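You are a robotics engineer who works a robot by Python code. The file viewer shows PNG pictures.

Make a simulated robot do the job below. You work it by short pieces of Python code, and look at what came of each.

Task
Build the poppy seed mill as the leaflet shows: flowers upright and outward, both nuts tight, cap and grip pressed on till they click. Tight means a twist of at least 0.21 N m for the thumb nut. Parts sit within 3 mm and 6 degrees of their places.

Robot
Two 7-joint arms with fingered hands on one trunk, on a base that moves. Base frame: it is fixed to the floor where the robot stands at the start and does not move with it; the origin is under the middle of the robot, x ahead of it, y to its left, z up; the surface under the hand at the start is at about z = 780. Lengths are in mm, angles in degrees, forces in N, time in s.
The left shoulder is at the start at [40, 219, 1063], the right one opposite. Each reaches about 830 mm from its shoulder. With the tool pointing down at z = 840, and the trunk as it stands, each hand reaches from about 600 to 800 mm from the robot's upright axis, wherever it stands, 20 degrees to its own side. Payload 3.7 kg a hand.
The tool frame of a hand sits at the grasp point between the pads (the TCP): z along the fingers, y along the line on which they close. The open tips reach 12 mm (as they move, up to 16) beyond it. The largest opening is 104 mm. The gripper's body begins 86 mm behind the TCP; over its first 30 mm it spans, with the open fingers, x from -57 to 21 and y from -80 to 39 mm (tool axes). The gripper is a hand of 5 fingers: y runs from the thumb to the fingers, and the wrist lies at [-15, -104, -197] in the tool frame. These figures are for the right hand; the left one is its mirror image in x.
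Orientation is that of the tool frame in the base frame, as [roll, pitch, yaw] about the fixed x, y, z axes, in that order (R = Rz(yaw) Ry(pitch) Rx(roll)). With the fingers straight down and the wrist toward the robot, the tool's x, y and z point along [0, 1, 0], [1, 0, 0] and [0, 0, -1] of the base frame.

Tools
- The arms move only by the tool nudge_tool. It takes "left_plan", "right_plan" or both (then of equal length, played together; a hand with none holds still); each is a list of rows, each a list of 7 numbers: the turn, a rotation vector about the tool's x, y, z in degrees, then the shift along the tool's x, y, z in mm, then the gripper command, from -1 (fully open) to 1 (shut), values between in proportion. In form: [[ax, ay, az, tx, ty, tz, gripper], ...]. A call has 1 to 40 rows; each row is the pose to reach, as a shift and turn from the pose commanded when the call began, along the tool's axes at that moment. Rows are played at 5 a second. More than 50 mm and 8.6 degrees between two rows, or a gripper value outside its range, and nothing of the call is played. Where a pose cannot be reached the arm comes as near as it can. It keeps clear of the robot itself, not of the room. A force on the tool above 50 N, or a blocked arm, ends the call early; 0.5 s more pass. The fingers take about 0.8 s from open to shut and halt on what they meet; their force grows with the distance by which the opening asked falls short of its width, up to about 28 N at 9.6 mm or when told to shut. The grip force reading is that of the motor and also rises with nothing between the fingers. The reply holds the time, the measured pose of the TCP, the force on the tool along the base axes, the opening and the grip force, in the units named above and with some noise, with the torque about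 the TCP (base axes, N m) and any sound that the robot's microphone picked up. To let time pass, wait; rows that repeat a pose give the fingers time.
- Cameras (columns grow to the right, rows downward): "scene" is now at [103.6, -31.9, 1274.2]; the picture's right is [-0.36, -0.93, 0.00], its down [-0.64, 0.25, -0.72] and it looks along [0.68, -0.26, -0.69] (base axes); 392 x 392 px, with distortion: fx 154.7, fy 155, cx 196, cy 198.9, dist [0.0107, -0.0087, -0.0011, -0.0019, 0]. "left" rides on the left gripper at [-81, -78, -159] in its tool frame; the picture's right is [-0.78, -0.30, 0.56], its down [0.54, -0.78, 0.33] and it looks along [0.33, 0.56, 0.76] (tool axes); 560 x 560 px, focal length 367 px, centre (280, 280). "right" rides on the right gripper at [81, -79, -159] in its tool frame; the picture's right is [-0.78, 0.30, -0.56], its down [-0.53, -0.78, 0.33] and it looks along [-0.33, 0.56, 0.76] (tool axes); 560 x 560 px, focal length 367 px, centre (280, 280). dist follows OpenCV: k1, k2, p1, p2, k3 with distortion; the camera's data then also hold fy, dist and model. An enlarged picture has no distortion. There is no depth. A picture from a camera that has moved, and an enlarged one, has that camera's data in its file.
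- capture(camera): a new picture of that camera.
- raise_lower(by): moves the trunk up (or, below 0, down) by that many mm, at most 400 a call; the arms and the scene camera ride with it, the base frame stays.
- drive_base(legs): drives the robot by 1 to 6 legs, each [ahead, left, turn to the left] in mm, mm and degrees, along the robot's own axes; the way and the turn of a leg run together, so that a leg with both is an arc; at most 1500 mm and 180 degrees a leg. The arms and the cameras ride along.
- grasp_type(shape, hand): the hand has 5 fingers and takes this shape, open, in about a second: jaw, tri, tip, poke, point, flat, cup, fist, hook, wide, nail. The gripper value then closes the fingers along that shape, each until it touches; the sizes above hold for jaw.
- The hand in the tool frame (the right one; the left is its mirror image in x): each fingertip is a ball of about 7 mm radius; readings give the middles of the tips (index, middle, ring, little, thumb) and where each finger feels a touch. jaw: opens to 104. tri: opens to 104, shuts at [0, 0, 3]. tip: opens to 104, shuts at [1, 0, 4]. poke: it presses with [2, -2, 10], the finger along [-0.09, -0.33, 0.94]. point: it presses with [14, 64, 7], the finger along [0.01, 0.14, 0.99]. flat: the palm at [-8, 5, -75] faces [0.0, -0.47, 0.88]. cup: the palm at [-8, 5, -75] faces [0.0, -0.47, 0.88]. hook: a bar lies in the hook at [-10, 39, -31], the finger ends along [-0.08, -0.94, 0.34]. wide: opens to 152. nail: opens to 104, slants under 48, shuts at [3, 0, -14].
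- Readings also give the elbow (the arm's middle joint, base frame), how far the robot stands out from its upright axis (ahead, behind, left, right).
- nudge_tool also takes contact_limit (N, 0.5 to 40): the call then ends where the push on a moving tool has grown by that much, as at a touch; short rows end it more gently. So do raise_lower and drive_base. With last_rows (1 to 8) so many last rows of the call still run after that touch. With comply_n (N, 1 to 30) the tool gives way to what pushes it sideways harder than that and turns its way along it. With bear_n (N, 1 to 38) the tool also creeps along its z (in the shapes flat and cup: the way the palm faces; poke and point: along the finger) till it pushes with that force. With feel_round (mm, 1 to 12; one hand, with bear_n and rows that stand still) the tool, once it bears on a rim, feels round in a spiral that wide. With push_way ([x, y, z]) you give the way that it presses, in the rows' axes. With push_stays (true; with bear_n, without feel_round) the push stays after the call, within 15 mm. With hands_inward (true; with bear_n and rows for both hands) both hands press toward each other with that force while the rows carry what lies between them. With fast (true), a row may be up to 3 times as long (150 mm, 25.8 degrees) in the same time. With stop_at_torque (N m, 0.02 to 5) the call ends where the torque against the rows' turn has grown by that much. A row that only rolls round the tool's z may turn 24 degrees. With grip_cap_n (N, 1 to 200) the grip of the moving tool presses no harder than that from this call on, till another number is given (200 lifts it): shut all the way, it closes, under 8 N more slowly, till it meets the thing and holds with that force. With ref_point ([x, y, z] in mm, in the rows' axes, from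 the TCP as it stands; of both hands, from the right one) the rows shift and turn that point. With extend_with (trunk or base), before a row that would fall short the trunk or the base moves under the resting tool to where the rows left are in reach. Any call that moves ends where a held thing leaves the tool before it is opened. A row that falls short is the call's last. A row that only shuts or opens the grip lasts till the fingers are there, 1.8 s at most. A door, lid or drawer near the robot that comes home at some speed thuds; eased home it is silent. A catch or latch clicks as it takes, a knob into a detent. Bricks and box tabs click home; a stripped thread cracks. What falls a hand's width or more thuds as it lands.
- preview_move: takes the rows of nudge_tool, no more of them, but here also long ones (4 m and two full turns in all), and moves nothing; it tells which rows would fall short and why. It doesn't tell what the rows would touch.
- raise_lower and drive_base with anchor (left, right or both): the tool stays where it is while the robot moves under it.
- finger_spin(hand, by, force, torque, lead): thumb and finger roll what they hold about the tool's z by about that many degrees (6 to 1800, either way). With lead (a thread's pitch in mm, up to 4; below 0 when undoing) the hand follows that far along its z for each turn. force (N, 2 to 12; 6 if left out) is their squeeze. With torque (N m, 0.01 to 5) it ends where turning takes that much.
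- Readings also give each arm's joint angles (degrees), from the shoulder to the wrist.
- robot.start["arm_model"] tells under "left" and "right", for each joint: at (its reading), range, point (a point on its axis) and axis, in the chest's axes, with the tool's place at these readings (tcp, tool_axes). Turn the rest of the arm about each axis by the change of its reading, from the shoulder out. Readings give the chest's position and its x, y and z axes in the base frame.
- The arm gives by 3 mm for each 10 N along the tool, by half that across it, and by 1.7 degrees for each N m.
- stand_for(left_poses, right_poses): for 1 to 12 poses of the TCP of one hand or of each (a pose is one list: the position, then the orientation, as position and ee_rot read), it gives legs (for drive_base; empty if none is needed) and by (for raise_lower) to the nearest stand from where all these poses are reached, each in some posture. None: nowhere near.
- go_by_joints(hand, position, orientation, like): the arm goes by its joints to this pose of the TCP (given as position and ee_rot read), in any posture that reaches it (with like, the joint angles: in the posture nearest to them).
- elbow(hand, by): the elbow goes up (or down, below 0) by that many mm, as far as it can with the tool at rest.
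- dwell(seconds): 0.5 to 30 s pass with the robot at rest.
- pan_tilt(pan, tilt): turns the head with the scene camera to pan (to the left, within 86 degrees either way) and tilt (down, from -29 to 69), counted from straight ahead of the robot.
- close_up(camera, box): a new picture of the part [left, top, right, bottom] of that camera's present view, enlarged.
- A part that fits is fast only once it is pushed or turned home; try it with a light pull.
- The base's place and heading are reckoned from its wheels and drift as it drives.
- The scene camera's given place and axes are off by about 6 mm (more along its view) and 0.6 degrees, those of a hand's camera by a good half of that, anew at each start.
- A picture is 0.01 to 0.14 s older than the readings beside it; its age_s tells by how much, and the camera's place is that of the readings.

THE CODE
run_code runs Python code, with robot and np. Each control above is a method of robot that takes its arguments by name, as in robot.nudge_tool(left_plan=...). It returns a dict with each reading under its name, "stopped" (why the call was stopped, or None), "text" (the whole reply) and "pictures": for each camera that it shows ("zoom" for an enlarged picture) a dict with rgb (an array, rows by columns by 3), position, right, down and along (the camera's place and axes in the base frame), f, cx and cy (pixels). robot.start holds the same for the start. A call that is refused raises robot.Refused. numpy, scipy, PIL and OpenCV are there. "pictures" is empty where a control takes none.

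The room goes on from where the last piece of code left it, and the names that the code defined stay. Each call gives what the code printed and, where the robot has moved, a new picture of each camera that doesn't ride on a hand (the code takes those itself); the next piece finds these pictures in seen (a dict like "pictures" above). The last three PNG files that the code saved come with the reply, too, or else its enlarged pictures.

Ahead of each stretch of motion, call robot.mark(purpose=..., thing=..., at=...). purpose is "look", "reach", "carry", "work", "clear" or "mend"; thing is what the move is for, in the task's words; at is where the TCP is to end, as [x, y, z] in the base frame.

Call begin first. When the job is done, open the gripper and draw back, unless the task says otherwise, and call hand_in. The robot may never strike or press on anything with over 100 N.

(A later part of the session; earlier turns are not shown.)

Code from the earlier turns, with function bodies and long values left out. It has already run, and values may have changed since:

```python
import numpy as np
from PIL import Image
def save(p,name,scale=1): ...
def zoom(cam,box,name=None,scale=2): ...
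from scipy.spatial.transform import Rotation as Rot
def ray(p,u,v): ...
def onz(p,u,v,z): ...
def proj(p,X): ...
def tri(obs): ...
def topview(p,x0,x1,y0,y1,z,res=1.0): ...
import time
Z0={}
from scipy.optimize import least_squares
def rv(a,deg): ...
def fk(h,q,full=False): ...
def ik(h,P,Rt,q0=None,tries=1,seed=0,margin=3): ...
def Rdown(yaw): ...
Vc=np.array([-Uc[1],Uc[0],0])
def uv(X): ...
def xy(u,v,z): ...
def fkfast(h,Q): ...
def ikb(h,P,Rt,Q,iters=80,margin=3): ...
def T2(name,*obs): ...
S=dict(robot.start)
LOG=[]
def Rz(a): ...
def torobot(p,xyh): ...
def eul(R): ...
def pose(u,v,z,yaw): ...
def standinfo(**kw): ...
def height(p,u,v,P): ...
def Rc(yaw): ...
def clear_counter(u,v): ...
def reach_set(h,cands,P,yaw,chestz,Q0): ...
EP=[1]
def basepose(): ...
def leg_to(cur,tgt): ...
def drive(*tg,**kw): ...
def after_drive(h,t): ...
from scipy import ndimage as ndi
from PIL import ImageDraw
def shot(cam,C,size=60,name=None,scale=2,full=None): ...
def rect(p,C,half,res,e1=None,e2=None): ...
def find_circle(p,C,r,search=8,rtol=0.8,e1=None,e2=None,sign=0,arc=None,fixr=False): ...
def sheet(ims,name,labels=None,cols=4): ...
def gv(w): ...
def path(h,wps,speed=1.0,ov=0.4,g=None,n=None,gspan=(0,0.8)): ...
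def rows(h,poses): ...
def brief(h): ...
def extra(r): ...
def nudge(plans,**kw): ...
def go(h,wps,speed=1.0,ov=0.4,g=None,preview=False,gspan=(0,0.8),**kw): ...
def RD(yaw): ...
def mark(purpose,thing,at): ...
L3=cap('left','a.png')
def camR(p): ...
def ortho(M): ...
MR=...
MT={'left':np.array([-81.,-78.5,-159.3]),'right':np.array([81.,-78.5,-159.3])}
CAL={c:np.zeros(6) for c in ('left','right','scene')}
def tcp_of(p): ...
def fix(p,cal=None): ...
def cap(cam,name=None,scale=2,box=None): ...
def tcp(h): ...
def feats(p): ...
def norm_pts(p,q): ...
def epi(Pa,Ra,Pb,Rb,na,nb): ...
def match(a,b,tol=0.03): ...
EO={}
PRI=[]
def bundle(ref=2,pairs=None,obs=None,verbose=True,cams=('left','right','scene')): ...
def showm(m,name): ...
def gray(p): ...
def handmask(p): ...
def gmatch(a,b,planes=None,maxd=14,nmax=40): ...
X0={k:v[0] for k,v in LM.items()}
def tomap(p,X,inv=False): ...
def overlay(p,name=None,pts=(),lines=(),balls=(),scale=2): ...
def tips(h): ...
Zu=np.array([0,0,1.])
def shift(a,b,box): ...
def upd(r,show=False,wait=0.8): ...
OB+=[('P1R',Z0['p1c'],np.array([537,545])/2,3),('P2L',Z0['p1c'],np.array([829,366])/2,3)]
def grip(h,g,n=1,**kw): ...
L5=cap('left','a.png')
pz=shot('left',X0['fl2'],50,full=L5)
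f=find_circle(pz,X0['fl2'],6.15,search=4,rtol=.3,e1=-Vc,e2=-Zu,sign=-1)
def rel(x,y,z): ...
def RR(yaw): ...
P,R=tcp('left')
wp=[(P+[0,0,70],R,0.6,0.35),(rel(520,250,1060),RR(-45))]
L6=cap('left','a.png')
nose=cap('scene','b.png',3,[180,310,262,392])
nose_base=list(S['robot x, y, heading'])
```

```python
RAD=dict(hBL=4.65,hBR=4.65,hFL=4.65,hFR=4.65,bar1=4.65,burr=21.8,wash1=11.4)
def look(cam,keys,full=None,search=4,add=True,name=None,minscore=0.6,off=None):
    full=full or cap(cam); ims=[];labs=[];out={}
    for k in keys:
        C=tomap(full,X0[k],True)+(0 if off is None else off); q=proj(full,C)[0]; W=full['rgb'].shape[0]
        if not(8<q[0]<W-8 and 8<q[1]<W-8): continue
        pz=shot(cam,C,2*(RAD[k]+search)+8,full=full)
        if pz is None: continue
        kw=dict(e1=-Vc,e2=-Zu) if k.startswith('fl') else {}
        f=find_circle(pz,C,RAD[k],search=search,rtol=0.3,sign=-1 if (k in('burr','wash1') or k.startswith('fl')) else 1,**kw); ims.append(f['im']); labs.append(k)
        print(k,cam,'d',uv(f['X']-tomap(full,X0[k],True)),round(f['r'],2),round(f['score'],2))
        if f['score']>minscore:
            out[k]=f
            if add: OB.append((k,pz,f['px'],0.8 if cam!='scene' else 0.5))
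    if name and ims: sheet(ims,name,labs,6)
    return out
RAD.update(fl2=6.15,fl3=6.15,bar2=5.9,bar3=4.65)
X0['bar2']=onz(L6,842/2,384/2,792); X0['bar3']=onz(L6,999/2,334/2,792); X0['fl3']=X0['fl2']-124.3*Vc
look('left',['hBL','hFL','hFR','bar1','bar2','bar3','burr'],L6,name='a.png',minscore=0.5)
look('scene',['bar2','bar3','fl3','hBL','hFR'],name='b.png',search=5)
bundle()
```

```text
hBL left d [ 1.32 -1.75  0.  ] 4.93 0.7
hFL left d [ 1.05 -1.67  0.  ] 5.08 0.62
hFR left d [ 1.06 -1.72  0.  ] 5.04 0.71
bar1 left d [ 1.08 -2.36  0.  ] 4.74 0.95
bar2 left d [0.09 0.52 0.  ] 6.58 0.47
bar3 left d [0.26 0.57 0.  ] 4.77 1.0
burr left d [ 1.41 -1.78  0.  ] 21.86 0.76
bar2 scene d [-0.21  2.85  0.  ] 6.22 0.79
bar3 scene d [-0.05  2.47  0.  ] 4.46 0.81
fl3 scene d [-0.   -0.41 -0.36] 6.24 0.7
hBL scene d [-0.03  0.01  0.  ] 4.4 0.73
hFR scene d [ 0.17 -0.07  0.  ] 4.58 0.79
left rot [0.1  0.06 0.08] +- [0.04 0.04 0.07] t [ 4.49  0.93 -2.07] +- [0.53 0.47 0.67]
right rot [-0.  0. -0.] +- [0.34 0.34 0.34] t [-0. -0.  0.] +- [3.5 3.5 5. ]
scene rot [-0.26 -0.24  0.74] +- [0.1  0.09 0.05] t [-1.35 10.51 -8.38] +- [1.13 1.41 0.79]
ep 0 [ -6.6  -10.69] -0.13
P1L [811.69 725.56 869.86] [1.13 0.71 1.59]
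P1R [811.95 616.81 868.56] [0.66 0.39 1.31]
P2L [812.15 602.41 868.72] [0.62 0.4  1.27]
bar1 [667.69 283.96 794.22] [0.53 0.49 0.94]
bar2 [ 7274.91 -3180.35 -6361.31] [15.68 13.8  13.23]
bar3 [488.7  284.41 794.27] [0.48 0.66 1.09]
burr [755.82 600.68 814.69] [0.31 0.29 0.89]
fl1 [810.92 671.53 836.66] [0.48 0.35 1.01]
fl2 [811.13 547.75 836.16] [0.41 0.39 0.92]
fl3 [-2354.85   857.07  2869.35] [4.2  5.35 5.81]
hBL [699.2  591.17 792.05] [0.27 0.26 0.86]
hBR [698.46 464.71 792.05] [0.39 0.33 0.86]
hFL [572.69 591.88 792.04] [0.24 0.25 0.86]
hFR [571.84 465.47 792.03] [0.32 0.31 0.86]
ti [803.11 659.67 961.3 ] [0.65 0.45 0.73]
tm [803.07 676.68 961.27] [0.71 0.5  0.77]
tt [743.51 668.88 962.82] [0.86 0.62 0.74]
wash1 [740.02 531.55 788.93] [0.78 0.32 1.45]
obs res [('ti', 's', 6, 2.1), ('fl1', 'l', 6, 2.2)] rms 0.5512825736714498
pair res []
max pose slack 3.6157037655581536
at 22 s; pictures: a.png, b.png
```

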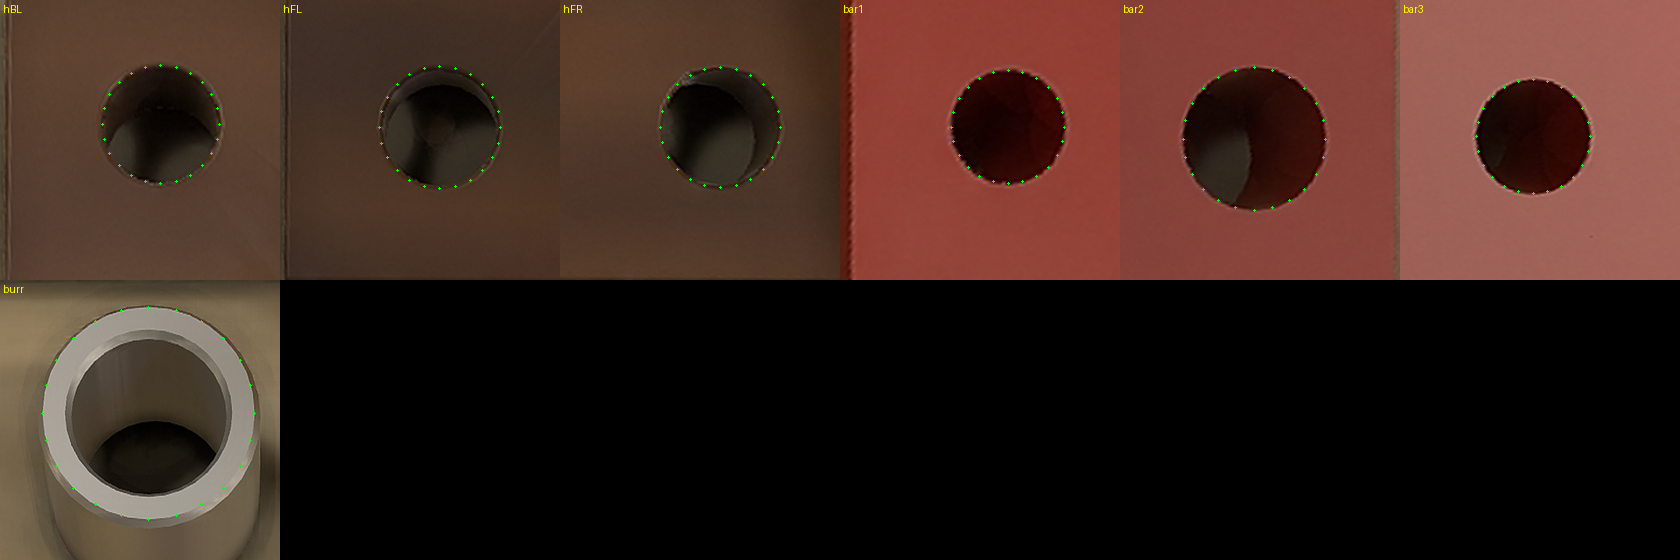

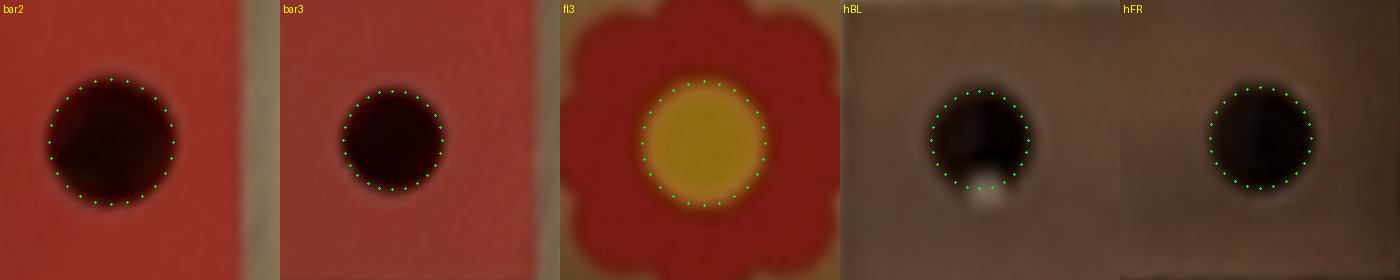

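```python
X0['bar2']=(X0['bar1']+X0['bar3'])/2; X0['fl3']=X0['fl2']-124.3*Vc; RAD['bar2']=6.4
PRI.append(lambda L,C:np.concatenate([(L[k]-X0[k])/30 for k in L]))
sts=sorted({(o[1]['st']) for o in OB if o[1]['cam']=='left'}); print(sts,[ (i+1,l['t']) for i,l in enumerate(LOG)])
rd={}
for s in sts:
    p=[o[1] for o in OB if o[1]['cam']=='left' and o[1]['st']==s][0]
    l=robot.start if s==-3 else (LOG[3] if s==-1 else LOG[s-1])
    if s==7: l=LOG[7]
    P,R=tcp_of(p); Rr=Rot.from_euler('xyz',l['left_ee_rot'],degrees=True).as_matrix(); Pr=np.array(l['left_position']); rd[s]=(Pr,Rr)
    print(s,'reading-cam (tool axes)',R.T@(Pr-P),np.degrees(Rot.from_matrix(R.T@Rr).as_rotvec()),l['left_joint angles'])
import copy
def variant():
    ob=[]; cache={}
    for k,p,q,s in OB:
        if id(p) not in cache:
            c=dict(p)
            if p['cam']=='left' and p['st']!=6:
                Pr,Rr=rd[p['st']]; c['P0']=Pr+Rr@MT['left']; c['R0']=Rr@MR['left']
            cache[id(p)]=c
        if not(p['cam']=='left' and p['st']==6) and k not in('ti','tm','tt'): ob.append((k,cache[id(p)],q,s))
    return ob
bak=(copy.deepcopy(CAL),copy.deepcopy(X0),copy.deepcopy(EO))
bundle(obs=variant(),verbose=False)
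CAL.update(bak[0]);X0.update(bak[1]);EO.update(bak[2])
bundle(obs=[o for o in OB if not(o[1]['cam']=='left' and o[1]['st']==6) and o[0] not in('ti','tm','tt')],verbose=False)
Image.new('RGB',(8,8)).save('a.png')
```

```text
[-3, -1, 6, 7, 12, 13] [(1, 1.7), (2, 2.9), (3, 4.8), (4, 8.0), (5, 8.9), (6, 12.3), (7, 13.8), (8, 14.3), (9, 14.8), (10, 15.3), (11, 16.3), (12, 18.0), (13, 22.2)]
-3 reading-cam (tool axes) [-0.43  0.33 -1.7 ] [ 0.04 -0.13  0.05] [93.5, 33.0, -44.3, 91.4, 60.3, -113.4, 40.7]
-1 reading-cam (tool axes) [ 0.19  0.78 -0.69] [-0.06  0.   -0.02] [93.5, 33.0, -44.3, 91.3, 60.3, -113.4, 40.7]
6 reading-cam (tool axes) [ 1.28 -0.09 -2.58] [ 0.01 -0.03  0.01] [81.9, 51.4, -54.5, 70.7, 53.2, -84.6, 32.8]
7 reading-cam (tool axes) [ 0.54  1.28 -0.68] [-0.03 -0.07 -0.08] [78.1, 46.8, -58.3, 57.3, 52.6, -71.8, 29.2]
12 reading-cam (tool axes) [-0.48 -0.62 -0.19] [-0.11 -0.04 -0.01] [73.8, 47.2, -58.2, 58.3, 51.7, -68.1, 30.9]
13 reading-cam (tool axes) [ 1.02  0.31 -1.92] [ 0.03 -0.03 -0.07] [89.6, 48.5, -48.5, 85.0, 91.5, -93.9, -7.9]
left rot [-0.08  0.18  0.23] +- [0.05 0.05 0.09] t [ 2.6  -1.84 -3.23] +- [1.89 1.16 2.48]
right rot [ 0. -0. -0.] +- [0.34 0.34 0.34] t [-0.  0. -0.] +- [3.5 3.5 5. ]
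scene rot [-0.33 -0.19  0.73] +- [0.11 0.09 0.05] t [-1.47  6.29 -9.29] +- [1.2  2.68 2.24]
obs res [] rms 0.415780919616856
pair res []
max pose slack 2.7914676248462693
left rot [0.08 0.08 0.22] +- [0.05 0.05 0.09] t [ 2.72 -0.89 -5.23] +- [1.89 1.15 2.47]
right rot [ 0. -0. -0.] +- [0.34 0.34 0.34] t [-0. -0. -0.] +- [3.5 3.5 5. ]
scene rot [-0.19 -0.14  0.77] +- [0.11 0.09 0.05] t [ -2.51   8.51 -10.94] +- [1.2  2.68 2.24]
obs res [] rms 0.37166553556035586
pair res []
max pose slack 2.454145867538534
at 22 s; pictures: a.png
```

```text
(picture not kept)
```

```python
import inspect, itertools
from scipy.spatial import ConvexHull
def bundle(ref=2,obs=None,verbose=False,cams=('left','right','scene')):
    obs=OB if obs is None else obs; pics=[p for _,p,_,_ in obs]; SL=np.array([6e-4]*3+[.4]*3)
    eps=sorted({p['ep'] for p in pics}-{ref}); sts=sorted({(p['cam'],p['st']) for p in pics}); lms=sorted({k for k,_,_,_ in obs})
    x0=np.r_[np.concatenate([CAL[c] for c in cams]),np.concatenate([EO.get(e,np.zeros(3)) for e in eps]+[np.zeros(0)]),np.zeros(6*len(sts)),np.concatenate([X0[k] for k in lms])]
    ie=6*len(cams); is_=ie+3*len(eps); il=is_+6*len(sts); rep={}
    for p in pics: rep.setdefault((p['cam'],p['st']),p)
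    nob=np.array([norm_pts(p,q)[0,:2] for _,p,q,_ in obs]); wt=np.array([p['f']/s for _,p,_,s in obs]); io=np.array([sts.index((p['cam'],p['st'])) for p in pics]); lo=np.array([lms.index(o[0]) for o in obs])
    R0=np.array([rep[k]['R0'] for k in sts]); P0=np.array([rep[k]['P0'] for k in sts]); ci=np.array([cams.index(k[0]) for k in sts]); ei=np.array([(eps+[ref]).index(rep[k]['ep']) for k in sts])
    cs=np.concatenate([np.array([.0105]*3+[6,6,9]) if c=='scene' else np.array([.006]*3+[3.5,3.5,5]) for c in cams])
    def f(x,split=False):
        c=x[:ie].reshape(-1,6)[ci]+x[is_:il].reshape(-1,6); e=np.r_[x[ie:is_],0,0,0].reshape(-1,3)[ei]; Re=Rot.from_rotvec(e*[0,0,1]).as_matrix()
        R=Re@R0@Rot.from_rotvec(c[:,:3]).as_matrix(); P=np.einsum('nij,nj->ni',Re,P0+np.einsum('nij,nj->ni',R0,c[:,3:]))+e*[1,1,0]
        Ls=x[il:].reshape(-1,3); cc=np.einsum('nji,nj->ni',R[io],Ls[lo]-P[io]); r1=(cc[:,:2]/cc[:,2:]-nob)*wt[:,None]
        if split: return r1
        L=dict(zip(lms,Ls)); r1=np.sign(r1)*2*np.sqrt(np.log1p(r1**2/4))
        return np.concatenate([r1.ravel(),x[:ie]/cs,(x[ie:is_].reshape(-1,3)/[200,200,.1]).ravel(),(x[is_:il].reshape(-1,6)/SL).ravel()]+[np.atleast_1d(g(L,None)) for g in PRI])
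    sc=np.r_[np.tile([.003]*3+[1]*3,len(cams)),np.tile([1,1,.002],len(eps)),np.tile([.001]*3+[.3]*3,len(sts)),np.ones(3*len(lms))]
    s=least_squares(f,x0,x_scale=sc,max_nfev=40); x=s.x; sd=np.sqrt(np.diag(np.linalg.pinv((s.jac*sc).T@(s.jac*sc))))*sc
    for i,c in enumerate(cams):
        CAL[c]=x[6*i:6*i+6].copy(); print(c,'rot',np.degrees(CAL[c][:3]),'+-',np.degrees(sd[6*i:6*i+3]),'t',CAL[c][3:],'+-',sd[6*i+3:6*i+6])
    for i,e in enumerate(eps): EO[e]=x[ie+3*i:][:3].copy(); verbose and print('ep',e,EO[e][:2],round(np.degrees(EO[e][2]),2))
    for i,k in enumerate(lms): X0[k]=x[il+3*i:][:3].copy(); verbose and print(k,uv(X0[k]),sd[il+3*i:][:3])
    r1=f(x,True)
    print('obs res',[(o[0],o[1]['cam'][0],o[1]['st'],round(float(np.linalg.norm(r)),1)) for o,r in zip(obs,r1) if np.linalg.norm(r)>2.5],'rms %.2f'%np.sqrt(np.mean(np.square(r1))),'max slack %.1f'%np.abs(x[is_:il].reshape(-1,6)/SL).max())
    for p in pics: fix(p)
bundle()
def pj(p,X):
    if p.get('dist') is not None and np.any(p.get('dist')): return proj(p,X)
    X=np.atleast_2d(X)-p['position']; z=X@p['along']; return np.stack([p['cx']+p['f']*(X@p['right'])/z,p['cy']+p.get('fy',p['f'])*(X@p['down'])/z],1)
def cbox(a,b,c,ch=0.0):
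    V=[]
    for s in itertools.product((-1,1),repeat=3):
        h=np.array([a,b,c])/2
        for k in range(3 if ch else 1): d=np.full(3,ch); d[k]=0; V.append(np.array(s)*(h-d))
    return np.array(V)
def rings(prof,n=48):
    an=np.linspace(0,2*np.pi,n,endpoint=False); return np.concatenate([np.c_[r*np.cos(an),r*np.sin(an),np.full(n,z)] for r,z in prof])
def grads(p):
    if 'g' not in p:
        g=np.sqrt(np.asarray(p['rgb']).astype(np.float32)+4); p['g']=(ndi.gaussian_filter(g,(1,1,0),order=(0,1,0)),ndi.gaussian_filter(g,(1,1,0),order=(1,0,0)),ndi.gaussian_filter(np.asarray(p['rgb']).astype(np.float32),(1,1,0)))
    return p['g']
def samp(im,q): return np.stack([ndi.map_coordinates(im[...,c],[q[...,1]-.5,q[...,0]-.5],order=1,mode='nearest') for c in range(3)],-1)
def silfit(pics,model,x0,sig,widths=(4,2,1,0.5,0.35),name=None,step=7,thr=0.08,occ=(),cols=3,size=520):
    """model(x) -> list of dict(V=points, kind='hull'|'loop'|'line', inside=test on rgb, outside=test, ok=test on 3D points); widths in mm"""
    x0=np.array(x0,float); x=x0.copy(); sig=np.array(sig,float); free=sig>0
    for w in widths:
        M=model(x); D=[]; draw=[[] for _ in pics]
        for ip,p in enumerate(pics):
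            fix(p); gx,gy,col=grads(p); W=col.shape[0]
            oh=[pj(p,o) for o in occ]; oh=[ConvexHull(o).equations for o in oh]
            for im,m in enumerate(M):
                V=m['V']; 
                if ((V-p['position'])@p['along']).min()<15: continue
                q=pj(p,V); kind=m.get('kind','hull')
                idx=ConvexHull(q).vertices if kind=='hull' else np.arange(len(V))
                if kind=='loop' and np.sum(q[:,0]*np.roll(q[:,1],-1)-q[:,1]*np.roll(q[:,0],-1))<0: idx=idx[::-1]
                a,b=(idx,np.roll(idx,-1)) if kind!='line' else (idx[:-1],idx[1:])
                ln=np.linalg.norm(q[b]-q[a],axis=1); cum=np.r_[0,np.cumsum(ln)]; s=np.arange(step/2,cum[-1],step)
                if len(s)==0: continue
                k=np.searchsorted(cum,s)-1; I,J=a[k],b[k]; l2=(s-cum[k])/ln[k]
                za,zb=(V[I]-p['position'])@p['along'],(V[J]-p['position'])@p['along']; lam=l2*za/(l2*za+(1-l2)*zb)
                X=V[I]*(1-lam[:,None])+V[J]*lam[:,None]; c=pj(p,X); t=(q[J]-q[I])/ln[k][:,None]; n=np.c_[t[:,1],-t[:,0]]
                keep=(c.min(1)>4)&(c.max(1)<W-4)
                if 'ok' in m: keep&=m['ok'](X,p)
                for e in oh: keep&=(c@e[:,:2].T+e[:,2]).max(1)>3
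                if keep.sum()==0: continue
                I,J,lam,X,c,n=[z[keep] for z in (I,J,lam,X,c,n)]
                ppm=p['f']/np.median((X-p['position'])@p['along']); wp=max(2.0,w*ppm); ss=np.arange(-wp,wp+.01,0.33); Q=c[:,None]+ss[None,:,None]*n[:,None]
                gxx,gyy=samp(gx,Q),samp(gy,Q); gn=np.linalg.norm(gxx*n[:,None,0:1]+gyy*n[:,None,1:2],axis=2); gt=np.linalg.norm(gxx*n[:,None,1:2]-gyy*n[:,None,0:1],axis=2)
                g=np.maximum(gn-gt,0)*np.exp(-0.5*(ss/wp)**2)
                if 'inside' in m: g=g*m['inside'](samp(col,Q-3*n[:,None]))
                if 'outside' in m: g=g*m['outside'](samp(col,Q+3*n[:,None]))
                g=g*(Q.min(2)>2)*(Q.max(2)<W-2)
                kk=g.argmax(1); gm=g[np.arange(len(g)),kk]; good=(gm>thr)&(kk>0)&(kk<len(ss)-1)
                meas=c+ss[kk][:,None]*n; draw[ip].append((im,I,J,lam,meas,good))
                if good.any(): D.append((p,im,I[good],J[good],lam[good],meas[good],n[good],np.minimum(1,gm[good]/(4*thr))**.5*m.get('w',1),max(0.6,0.25*wp)))
        def f(y):
            xx=x.copy(); xx[free]=y; M=model(xx); r=[]
            for p,im,I,J,lam,meas,n,wt,sc in D:
                V=M[im]['V']; e=((pj(p,V[I]*(1-lam[:,None])+V[J]*lam[:,None])-meas)*n).sum(1)/sc; r.append(wt*np.sign(e)*np.sqrt(np.log1p(e**2)))
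            return np.concatenate(r+[(y-x0[free])/sig[free]])
        so=least_squares(f,x[free],x_scale=np.minimum(sig[free],1),max_nfev=15); x[free]=so.x
    sd=np.zeros(len(x)); sd[free]=np.sqrt(np.diag(np.linalg.pinv(so.jac.T@so.jac)))
    print('fit n=%d med=%.2f'%(len(so.fun),np.median(np.abs(so.fun))),'x',x,'sd',sd)
    if name:
        M=model(x); ims=[]
        for p,dd in zip(pics,draw):
            k=size/p['rgb'].shape[0]; arr=np.asarray(p['rgb']).astype(np.float32); arr=(255*(arr/255)**0.7).astype(np.uint8); o=Image.fromarray(arr).resize((size,size),Image.LANCZOS); d=ImageDraw.Draw(o)
            for im,I,J,lam,meas,good in dd:
                V=M[im]['V']; c=pj(p,V[I]*(1-lam[:,None])+V[J]*lam[:,None])
                for a,b,gd in zip(c*k,meas*k,good): d.rectangle([a[0]-.7,a[1]-.7,a[0]+.3,a[1]+.3],fill=(0,255,0) if gd and np.linalg.norm(a-b)<1.5 else (255,0,255))
            ims.append(o)
        sheet(ims,name,cols=cols)
    return x
wood=lambda c:(c[...,0]>c[...,2]*1.35)&(c[...,0]>45)&(c[...,0]>c[...,1]*1.1)
def place(V,P,R,x): return (V@Rot.from_rotvec(np.radians(x[3:6])).as_matrix().T+x[:3])@R.T+P
P,R=tcp('left')
def mpanel(x): return [dict(V=place(cbox(x[6],x[7],x[8],0.8)+[0,0,x[8]/2],P,R,x),inside=wood)]
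pics=[cap('left',box=[300,250,430,380]),cap('left',box=[230,310,360,440]),shot('scene',P+[0,0,-30],130)]
xa=silfit(pics,mpanel,[0,-2,-12,0,0,0,109,7,83],[2,1.5,2,3,3,3,1,1,3],name='a.png')
```

```text
left rot [0.02 0.16 0.05] +- [0.07 0.07 0.1 ] t [ 3.63  1.09 -1.51] +- [0.63 0.62 0.91]
right rot [ 0. -0.  0.] +- [0.34 0.34 0.34] t [ 0. -0.  0.] +- [3.5 3.5 5. ]
scene rot [-0.27 -0.26  0.67] +- [0.12 0.11 0.08] t [-1.72 10.52 -7.81] +- [1.42 1.6  1.12]
obs res [] rms 0.30 max slack 2.1
fit n=326 med=0.10 x [  0.21  -1.15 -13.72   1.75   0.13  -1.02 110.98   7.98  84.45] sd [0.11 0.15 0.24 0.13 0.05 0.03 0.16 0.12 0.36]
at 22 s; pictures: a.png
```

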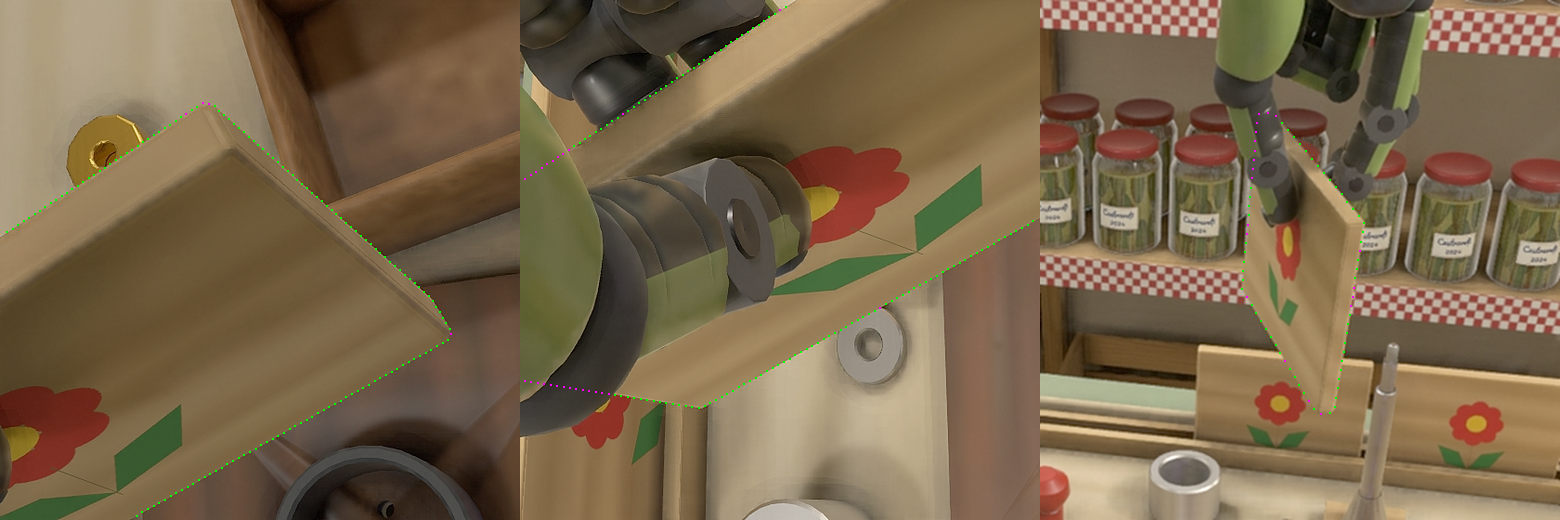

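```python
f3=Z0['f3']; f3.update(cam='scene',ep=1,st=-4); fix(f3); fix(nose)
pa=torobot(f3,LOG[1]['robot x, y, heading']); pb=torobot(nose,nose_base)
Xn,res=tri([(pa,570/2,644/2),(pb,924/3,1019/3)]); print(Xn,res)
for q in ((250,303),(522,378),(762,575),(1005,985)): print(onz(pb,q[0]/3,q[1]/3,Xn[2]-15), uv(onz(nose,q[0]/3,q[1]/3,Xn[2]-15)))
for z in (40,80,120): print(z,uv(onz(nose,600/3,238/3,z)))
sc=cap('scene'); print('edge',uv(onz(sc,300,292,780)),uv(onz(sc,160,256,780)))
def mdark(x): return [dict(V=place(cbox(x[6],x[7],x[8],0.8)+[0,0,x[8]/2],xy(815,300,820),RD(0),x))]
pics=[shot('left',xy(815,300,815),140),shot('scene',xy(815,300,815),130)]
overlay(pics[0],'a.png',lines=[[xy(812,355,820),xy(812,245,820)]]); overlay(pics[1],'b.png',lines=[[xy(812,355,820),xy(812,245,820)]])
```

```text
[ 180.97 -114.67  312.45] [1.1, 1.1]
[201.62 135.08 297.45] [279.7  553.82 297.45]
[238.43  47.52 297.45] [279.46 458.85 297.45]
[240.48 -39.8  297.45] [247.3  377.63 297.45]
[ 201.21 -134.22  297.45] [174.33 306.   297.45]
40 [373.21 414.35  40.  ]
80 [365.34 417.67  80.  ]
120 [357.47 420.99 120.  ]
edge [351.   265.52 780.  ] [375.72 701.17 780.  ]
at 22 s; pictures: a.png, b.png
```

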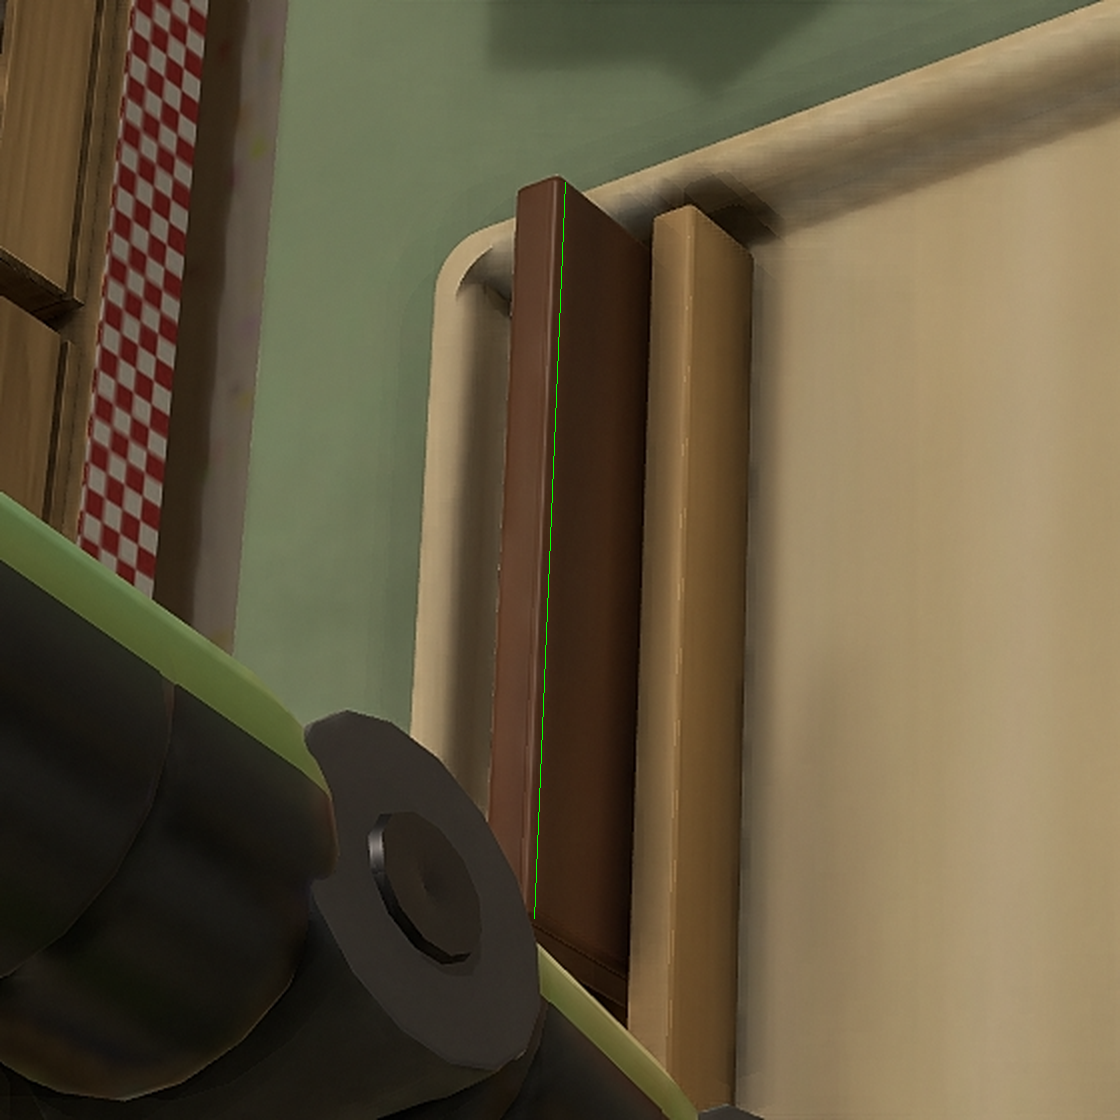

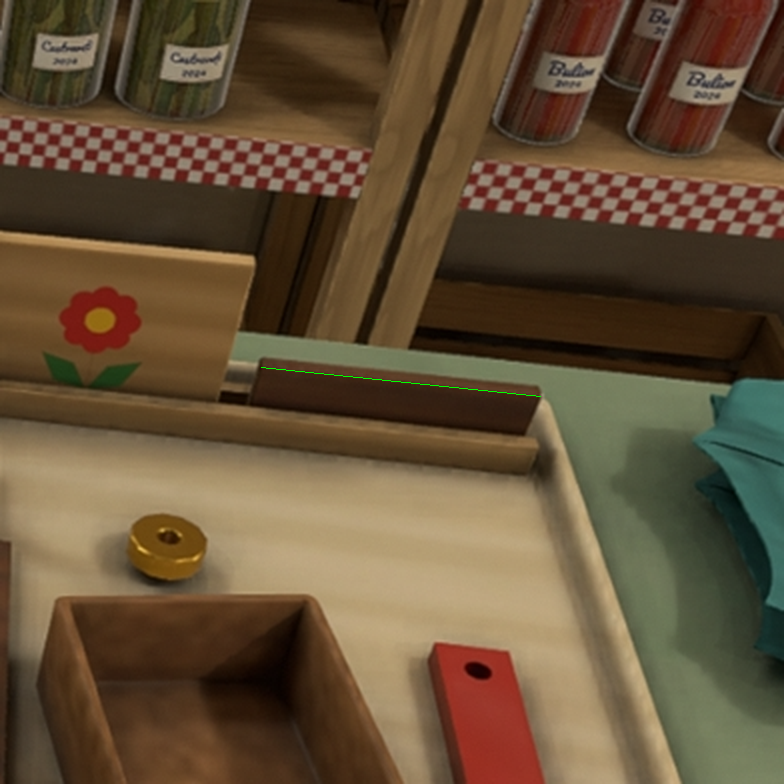

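```python
mark('reach','dark front strip',after_drive('right',[40,495,22]))
drive([40,495,22])
def chest(): return np.array(S['chest position'],float),np.array(S['chest axes'],float).T
def ikw(h,P,R,q0,margin=5):
    C,A=chest(); Q,e,pts=ikb(h,(A.T@(P-C))[None],(A.T@R)[None],np.array([q0],float),margin=margin); return Q[0],e[0],pts[0]@A.T+C
print(S['right_joint angles']); brief('right')
Pg=xy(775,300,930)
q,e,pts=ikw('right',Pg,RD(0),[80,48,-56,65,53,-80,31]); print(q,e,uv(pts[3]))
sc=cap('scene','a.png'); cap('right','b.png',1.5)
```

```text
drive [[-1.3, -13.4, 45.0]] -> [ 32.08 495.77  23.45] t 24.6 stopped None
[90.5, 52.9, -43.3, 96.7, -110.0, 107.5, -148.2]
right t=24.6 uvz=[ 616.95  398.76 1090.24] yaw=23.2 zaxis=[ -0.   -0.2 -57.3] F=[-0.32 -0.01 -0.2 ] M=[0.006, 0.013, 0.03] w=103.5 gf=0.1 stop=None
[ 77.01  56.36 -54.25  71.93  54.79 -79.54  31.77] 2.2746662950936437e-13 [ 430.76  148.34 1027.17]
at 25 s; pictures: scene, a.png, b.png
```

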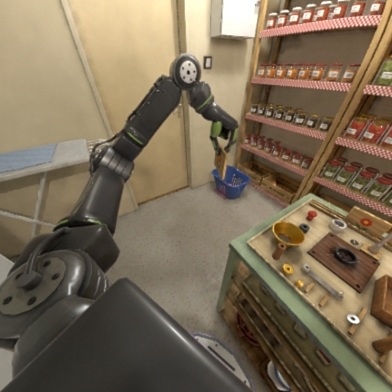

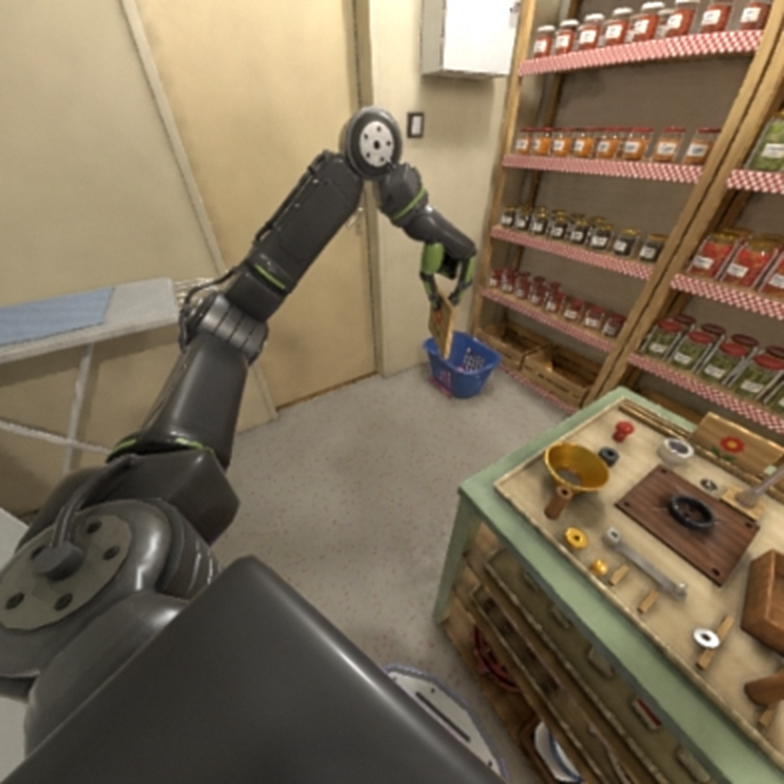

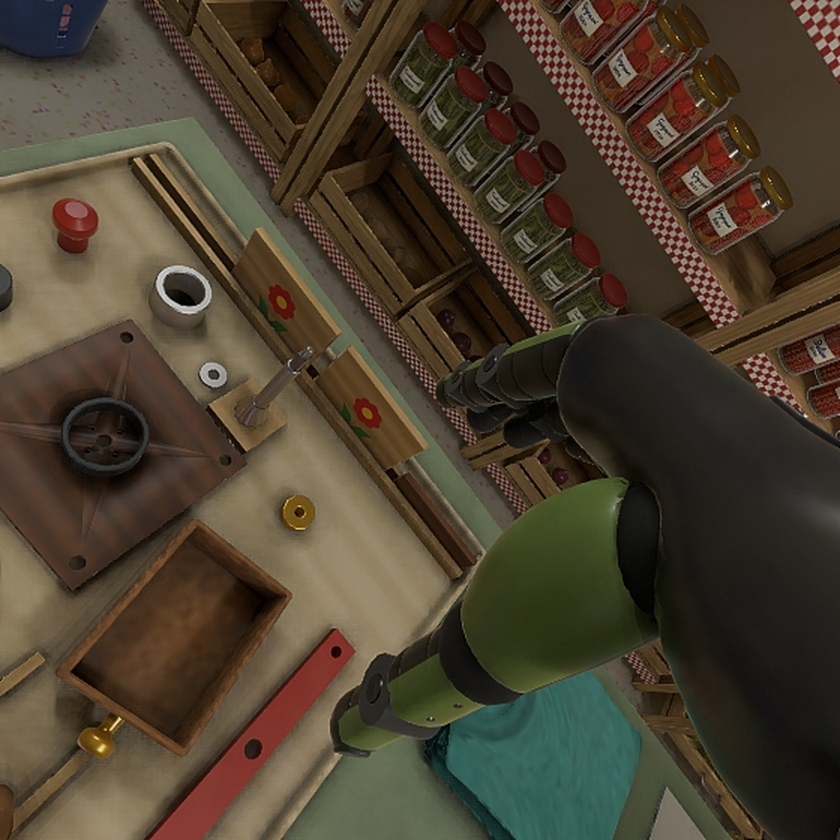

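```python
def locate(cam,keys,full=None,search=14,first='hBL',name=None,add=True,minscore=0.55):
    """find the odometry offset of this epoch from tray landmarks"""
    full=full or cap(cam); ep=full['ep']
    if ep not in EO: EO[ep]=EO.get(max([e for e in EO if e<ep and e>=2],default=2),np.zeros(3)).copy()
    o=look(cam,[first],full,search=search,add=False,minscore=0.4); d=o[first]['X']-tomap(full,X0[first],True)
    o=look(cam,keys,full,search=4,off=d,name=name,add=add,minscore=minscore)
    return o
R3=cap('right')
o=locate('right',['hBL','hBR','hFR','bar1','bar2','burr','wash1','fl2','fl3'],R3,first='bar1',name='a.png')
o2=locate('scene',['hBL','hBR','hFR','hFL','burr','fl2'],first='hFL',name='b.png')
bundle(); print(EO)
```

```text
bar1 right d [2.83 2.44 0.  ] 4.84 0.99
hBL right d [-0.73  7.03  0.  ] 4.49 0.17
hBR right d [1.03 5.92 0.  ] 5.02 0.61
hFR right d [-1.    4.41  0.  ] 5.0 0.58
bar1 right d [2.83 2.44 0.  ] 4.83 0.99
bar2 right d [1.05 1.02 0.  ] 6.68 0.79
burr right d [-0.41  6.85  0.  ] 21.69 0.14
wash1 right d [0.41 6.81 0.  ] 11.66 0.32
fl2 right d [ 2.83  6.97 -0.57] 6.2 0.1
fl3 right d [2.83 6.87 2.46] 6.16 0.48
hFL scene d [0.2  6.62 0.  ] 4.65 0.83
hBL scene d [0.27 8.26 0.  ] 4.53 0.78
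hBR scene d [1.85 8.36 0.  ] 4.53 0.77
hFR scene d [2.06 6.71 0.  ] 4.68 0.77
hFL scene d [0.25 6.81 0.  ] 4.65 0.77
burr scene d [-0.12  8.86  0.  ] 22.12 0.42
fl2 scene d [0.2  9.54 0.18] 6.13 0.69
left rot [0.03 0.16 0.06] +- [0.07 0.07 0.09] t [ 3.55  1.02 -1.8 ] +- [0.63 0.61 0.89]
right rot [ 0.12 -0.05  0.11] +- [0.2  0.25 0.15] t [-2.76 -0.09  7.41] +- [2.22 1.83 1.43]
scene rot [-0.24 -0.23  0.67] +- [0.1  0.09 0.07] t [-2.15 10.8  -8.34] +- [1.19 1.37 1.03]
obs res [] rms 0.30 max slack 2.1
{0: array([-5.56, -9.86, -0.  ]), 3: array([-6.6 ,  2.99, -0.01])}
at 25 s; pictures: a.png, b.png
```

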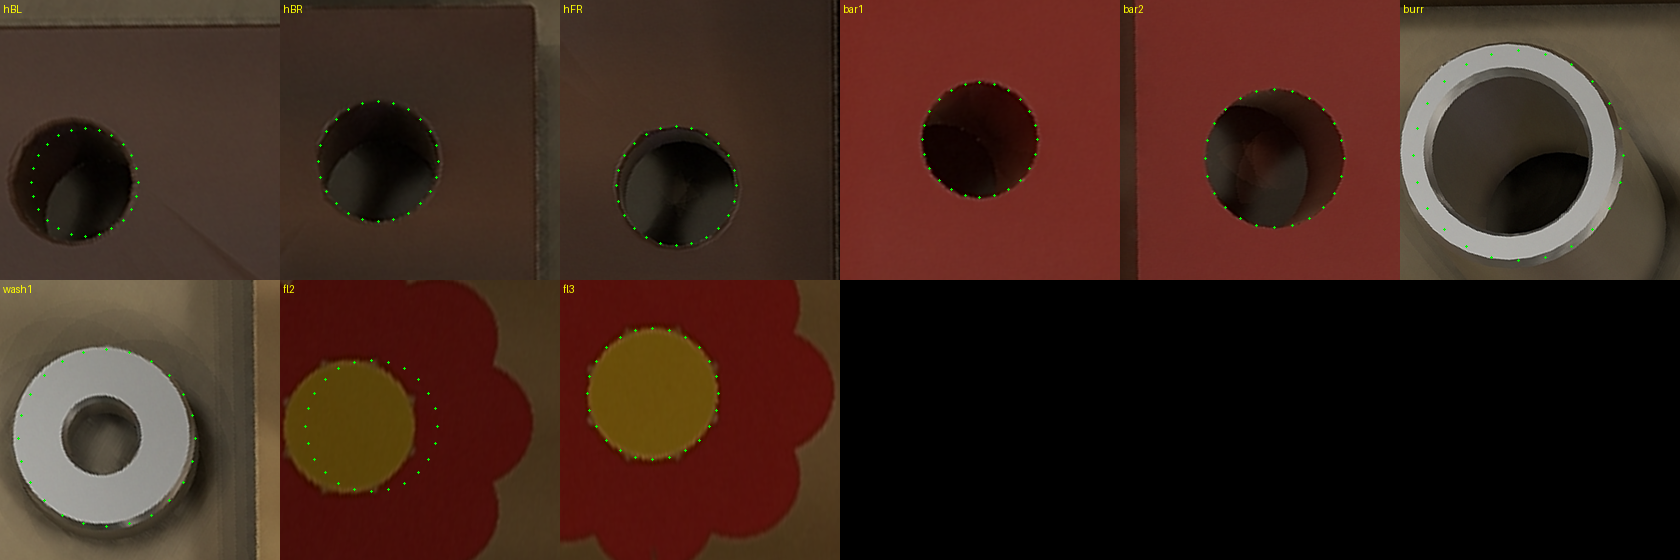

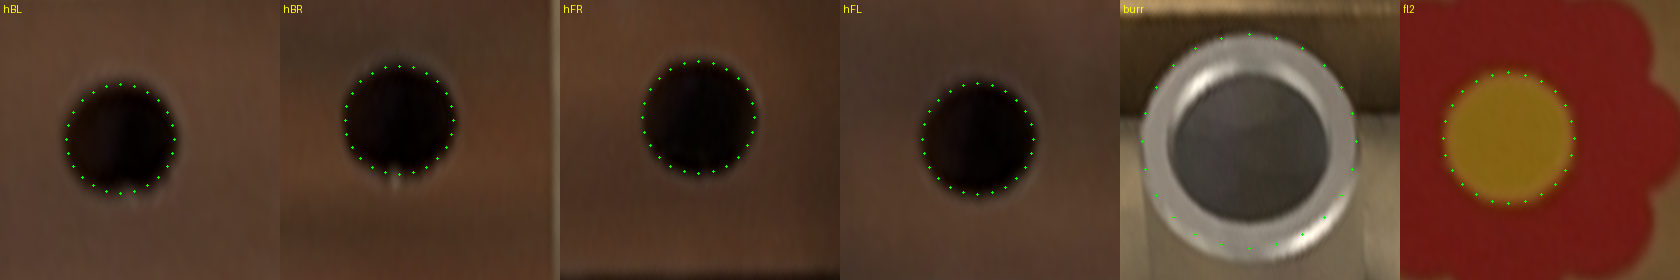

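```python
R3=cap('right'); look('right',['hBL','burr','wash1','fl2','fl3'],R3,search=3,minscore=0.55); bundle()
def here(X):  # map -> present odometry frame
    return tomap({'ep':EP[0]},np.array(X,float),True)
def dyaw(): return -np.degrees(EO[EP[0]][2])
Pg=here(xy(745,300,1000)); Rg=RD(dyaw())
q,e,pts=ikw('right',Pg,Rg,[80,48,-56,65,53,-80,31]); print(q,e)
mark('reach','dark front strip',here(xy(816,300,813)))
upd(robot.pan_tilt(pan=0,tilt=38),wait=0)
upd(robot.grasp_type(shape='tri',hand='right'),wait=0)
try:
    r=upd(robot.go_by_joints(hand='right',position=[float(a) for a in Pg],orientation=[float(a) for a in eul(Rg)],like=[float(a) for a in q])); brief('right'); extra(r); print(S['right_joint angles'])
except robot.Refused as ex: print('refused',ex)
R4=cap('right','a.png',1.5)
```

```text
hBL right d [-0.    0.21  0.  ] 4.94 0.74
burr right d [0.06 0.23 0.  ] 21.88 0.84
wash1 right d [0.04 0.13 0.  ] 11.45 0.88
fl2 right d [-0.    0.11  0.32] 6.09 0.85
fl3 right d [0.   0.33 0.72] 6.07 0.88
left rot [0.03 0.17 0.07] +- [0.07 0.07 0.09] t [ 3.52  1.01 -1.82] +- [0.62 0.6  0.88]
right rot [ 0.07 -0.02  0.09] +- [0.14 0.2  0.12] t [-2.99 -0.47  7.69] +- [1.83 1.53 1.33]
scene rot [-0.25 -0.23  0.67] +- [0.1  0.09 0.07] t [-2.13 10.74 -8.35] +- [1.17 1.35 1.02]
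obs res [] rms 0.29 max slack 2.1
[ 84.56  56.34 -53.02  75.85  56.23 -89.67  31.85] 3.121738340039012e-13
right t=34.1 uvz=[ 747.28  308.56 1000.9 ] yaw=0.6 zaxis=[  0.1  -0.2 -57.3] F=[-0.67  0.06  0.4 ] M=[-0.047, -0.018, 0.01] w=102.3 gf=0.0 stop=None
  | left_touch: [[-8.1, 2.6, 3.6], [10.5, 2.0, 4.2], -, -, [1.0, -6.0, 2.9]]
[82.5, 55.4, -49.0, 76.3, 54.0, -91.3, 31.2]
at 34 s; pictures: scene, a.png
```

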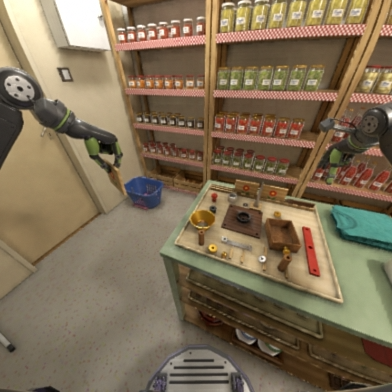

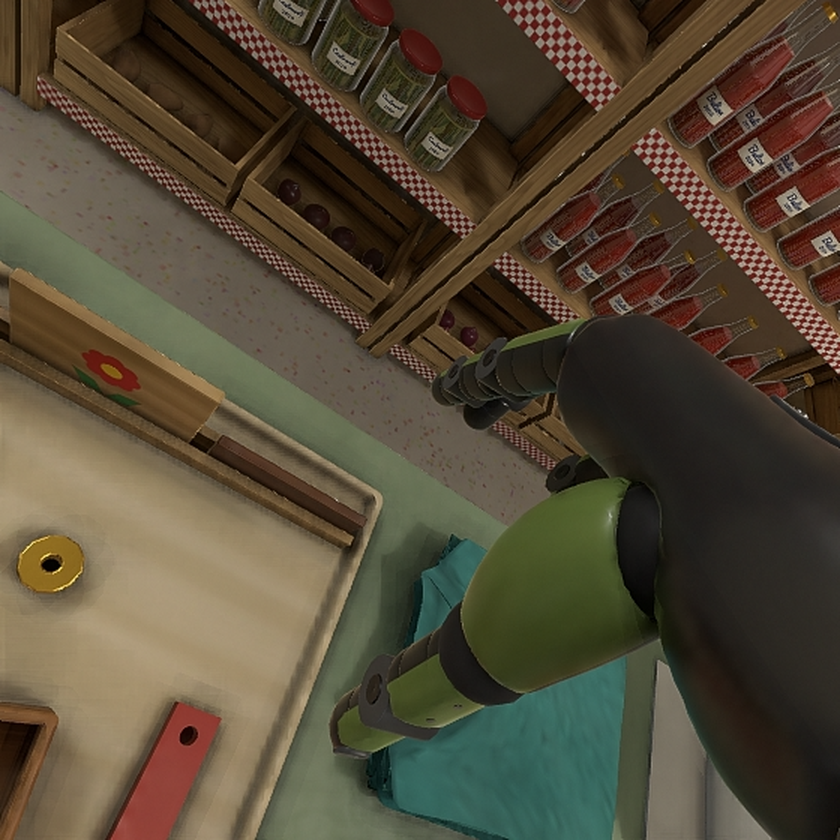

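```python
look('right',['bar1','fl3'],R4,search=4)
P=here(xy(816,300,850))
go('right',[(P,Rg)],g=gv(44))
R5=cap('right'); look('right',['bar1','fl3'],R5,search=4); print(S['right_fingertips'])
pzr=cap('right',box=[190,260,350,420]); overlay(pzr,'a.png',balls=[(t,7) for t in tips('right')],pts=tips('right'),lines=[[here(xy(812,355,820)),here(xy(812,245,820))]])
```

```text
bar1 right d [-2.83  1.68  0.  ] 4.79 0.95
fl3 right d [-0.    3.55 -3.59] 6.14 0.09
right t=36.0 uvz=[820.47 310.18 848.4 ] yaw=0.6 zaxis=[ -0.1  -0.1 -57.3] F=[ 0.32  0.01 -0.2 ] M=[0.007, -0.019, -0.03] w=43.5 gf=0.1 stop=None
  | left_touch: [[-9.0, 2.4, 4.7], [9.9, 1.3, 4.1], -, -, [0.6, -6.0, 2.3]]
  | right joints allow a turn about the tool's z of: [60.0, -40.0]
fl3 right d [-0.    3.76 -2.44] 6.28 0.64
[[7.8, 28.7, 3.6], [-9.0, 29.1, 4.6], [-24.6, -7.3, -55.2], [-36.2, -8.3, -61.8], [-0.1, -28.5, 2.9]]
at 36 s; pictures: scene, a.png
```

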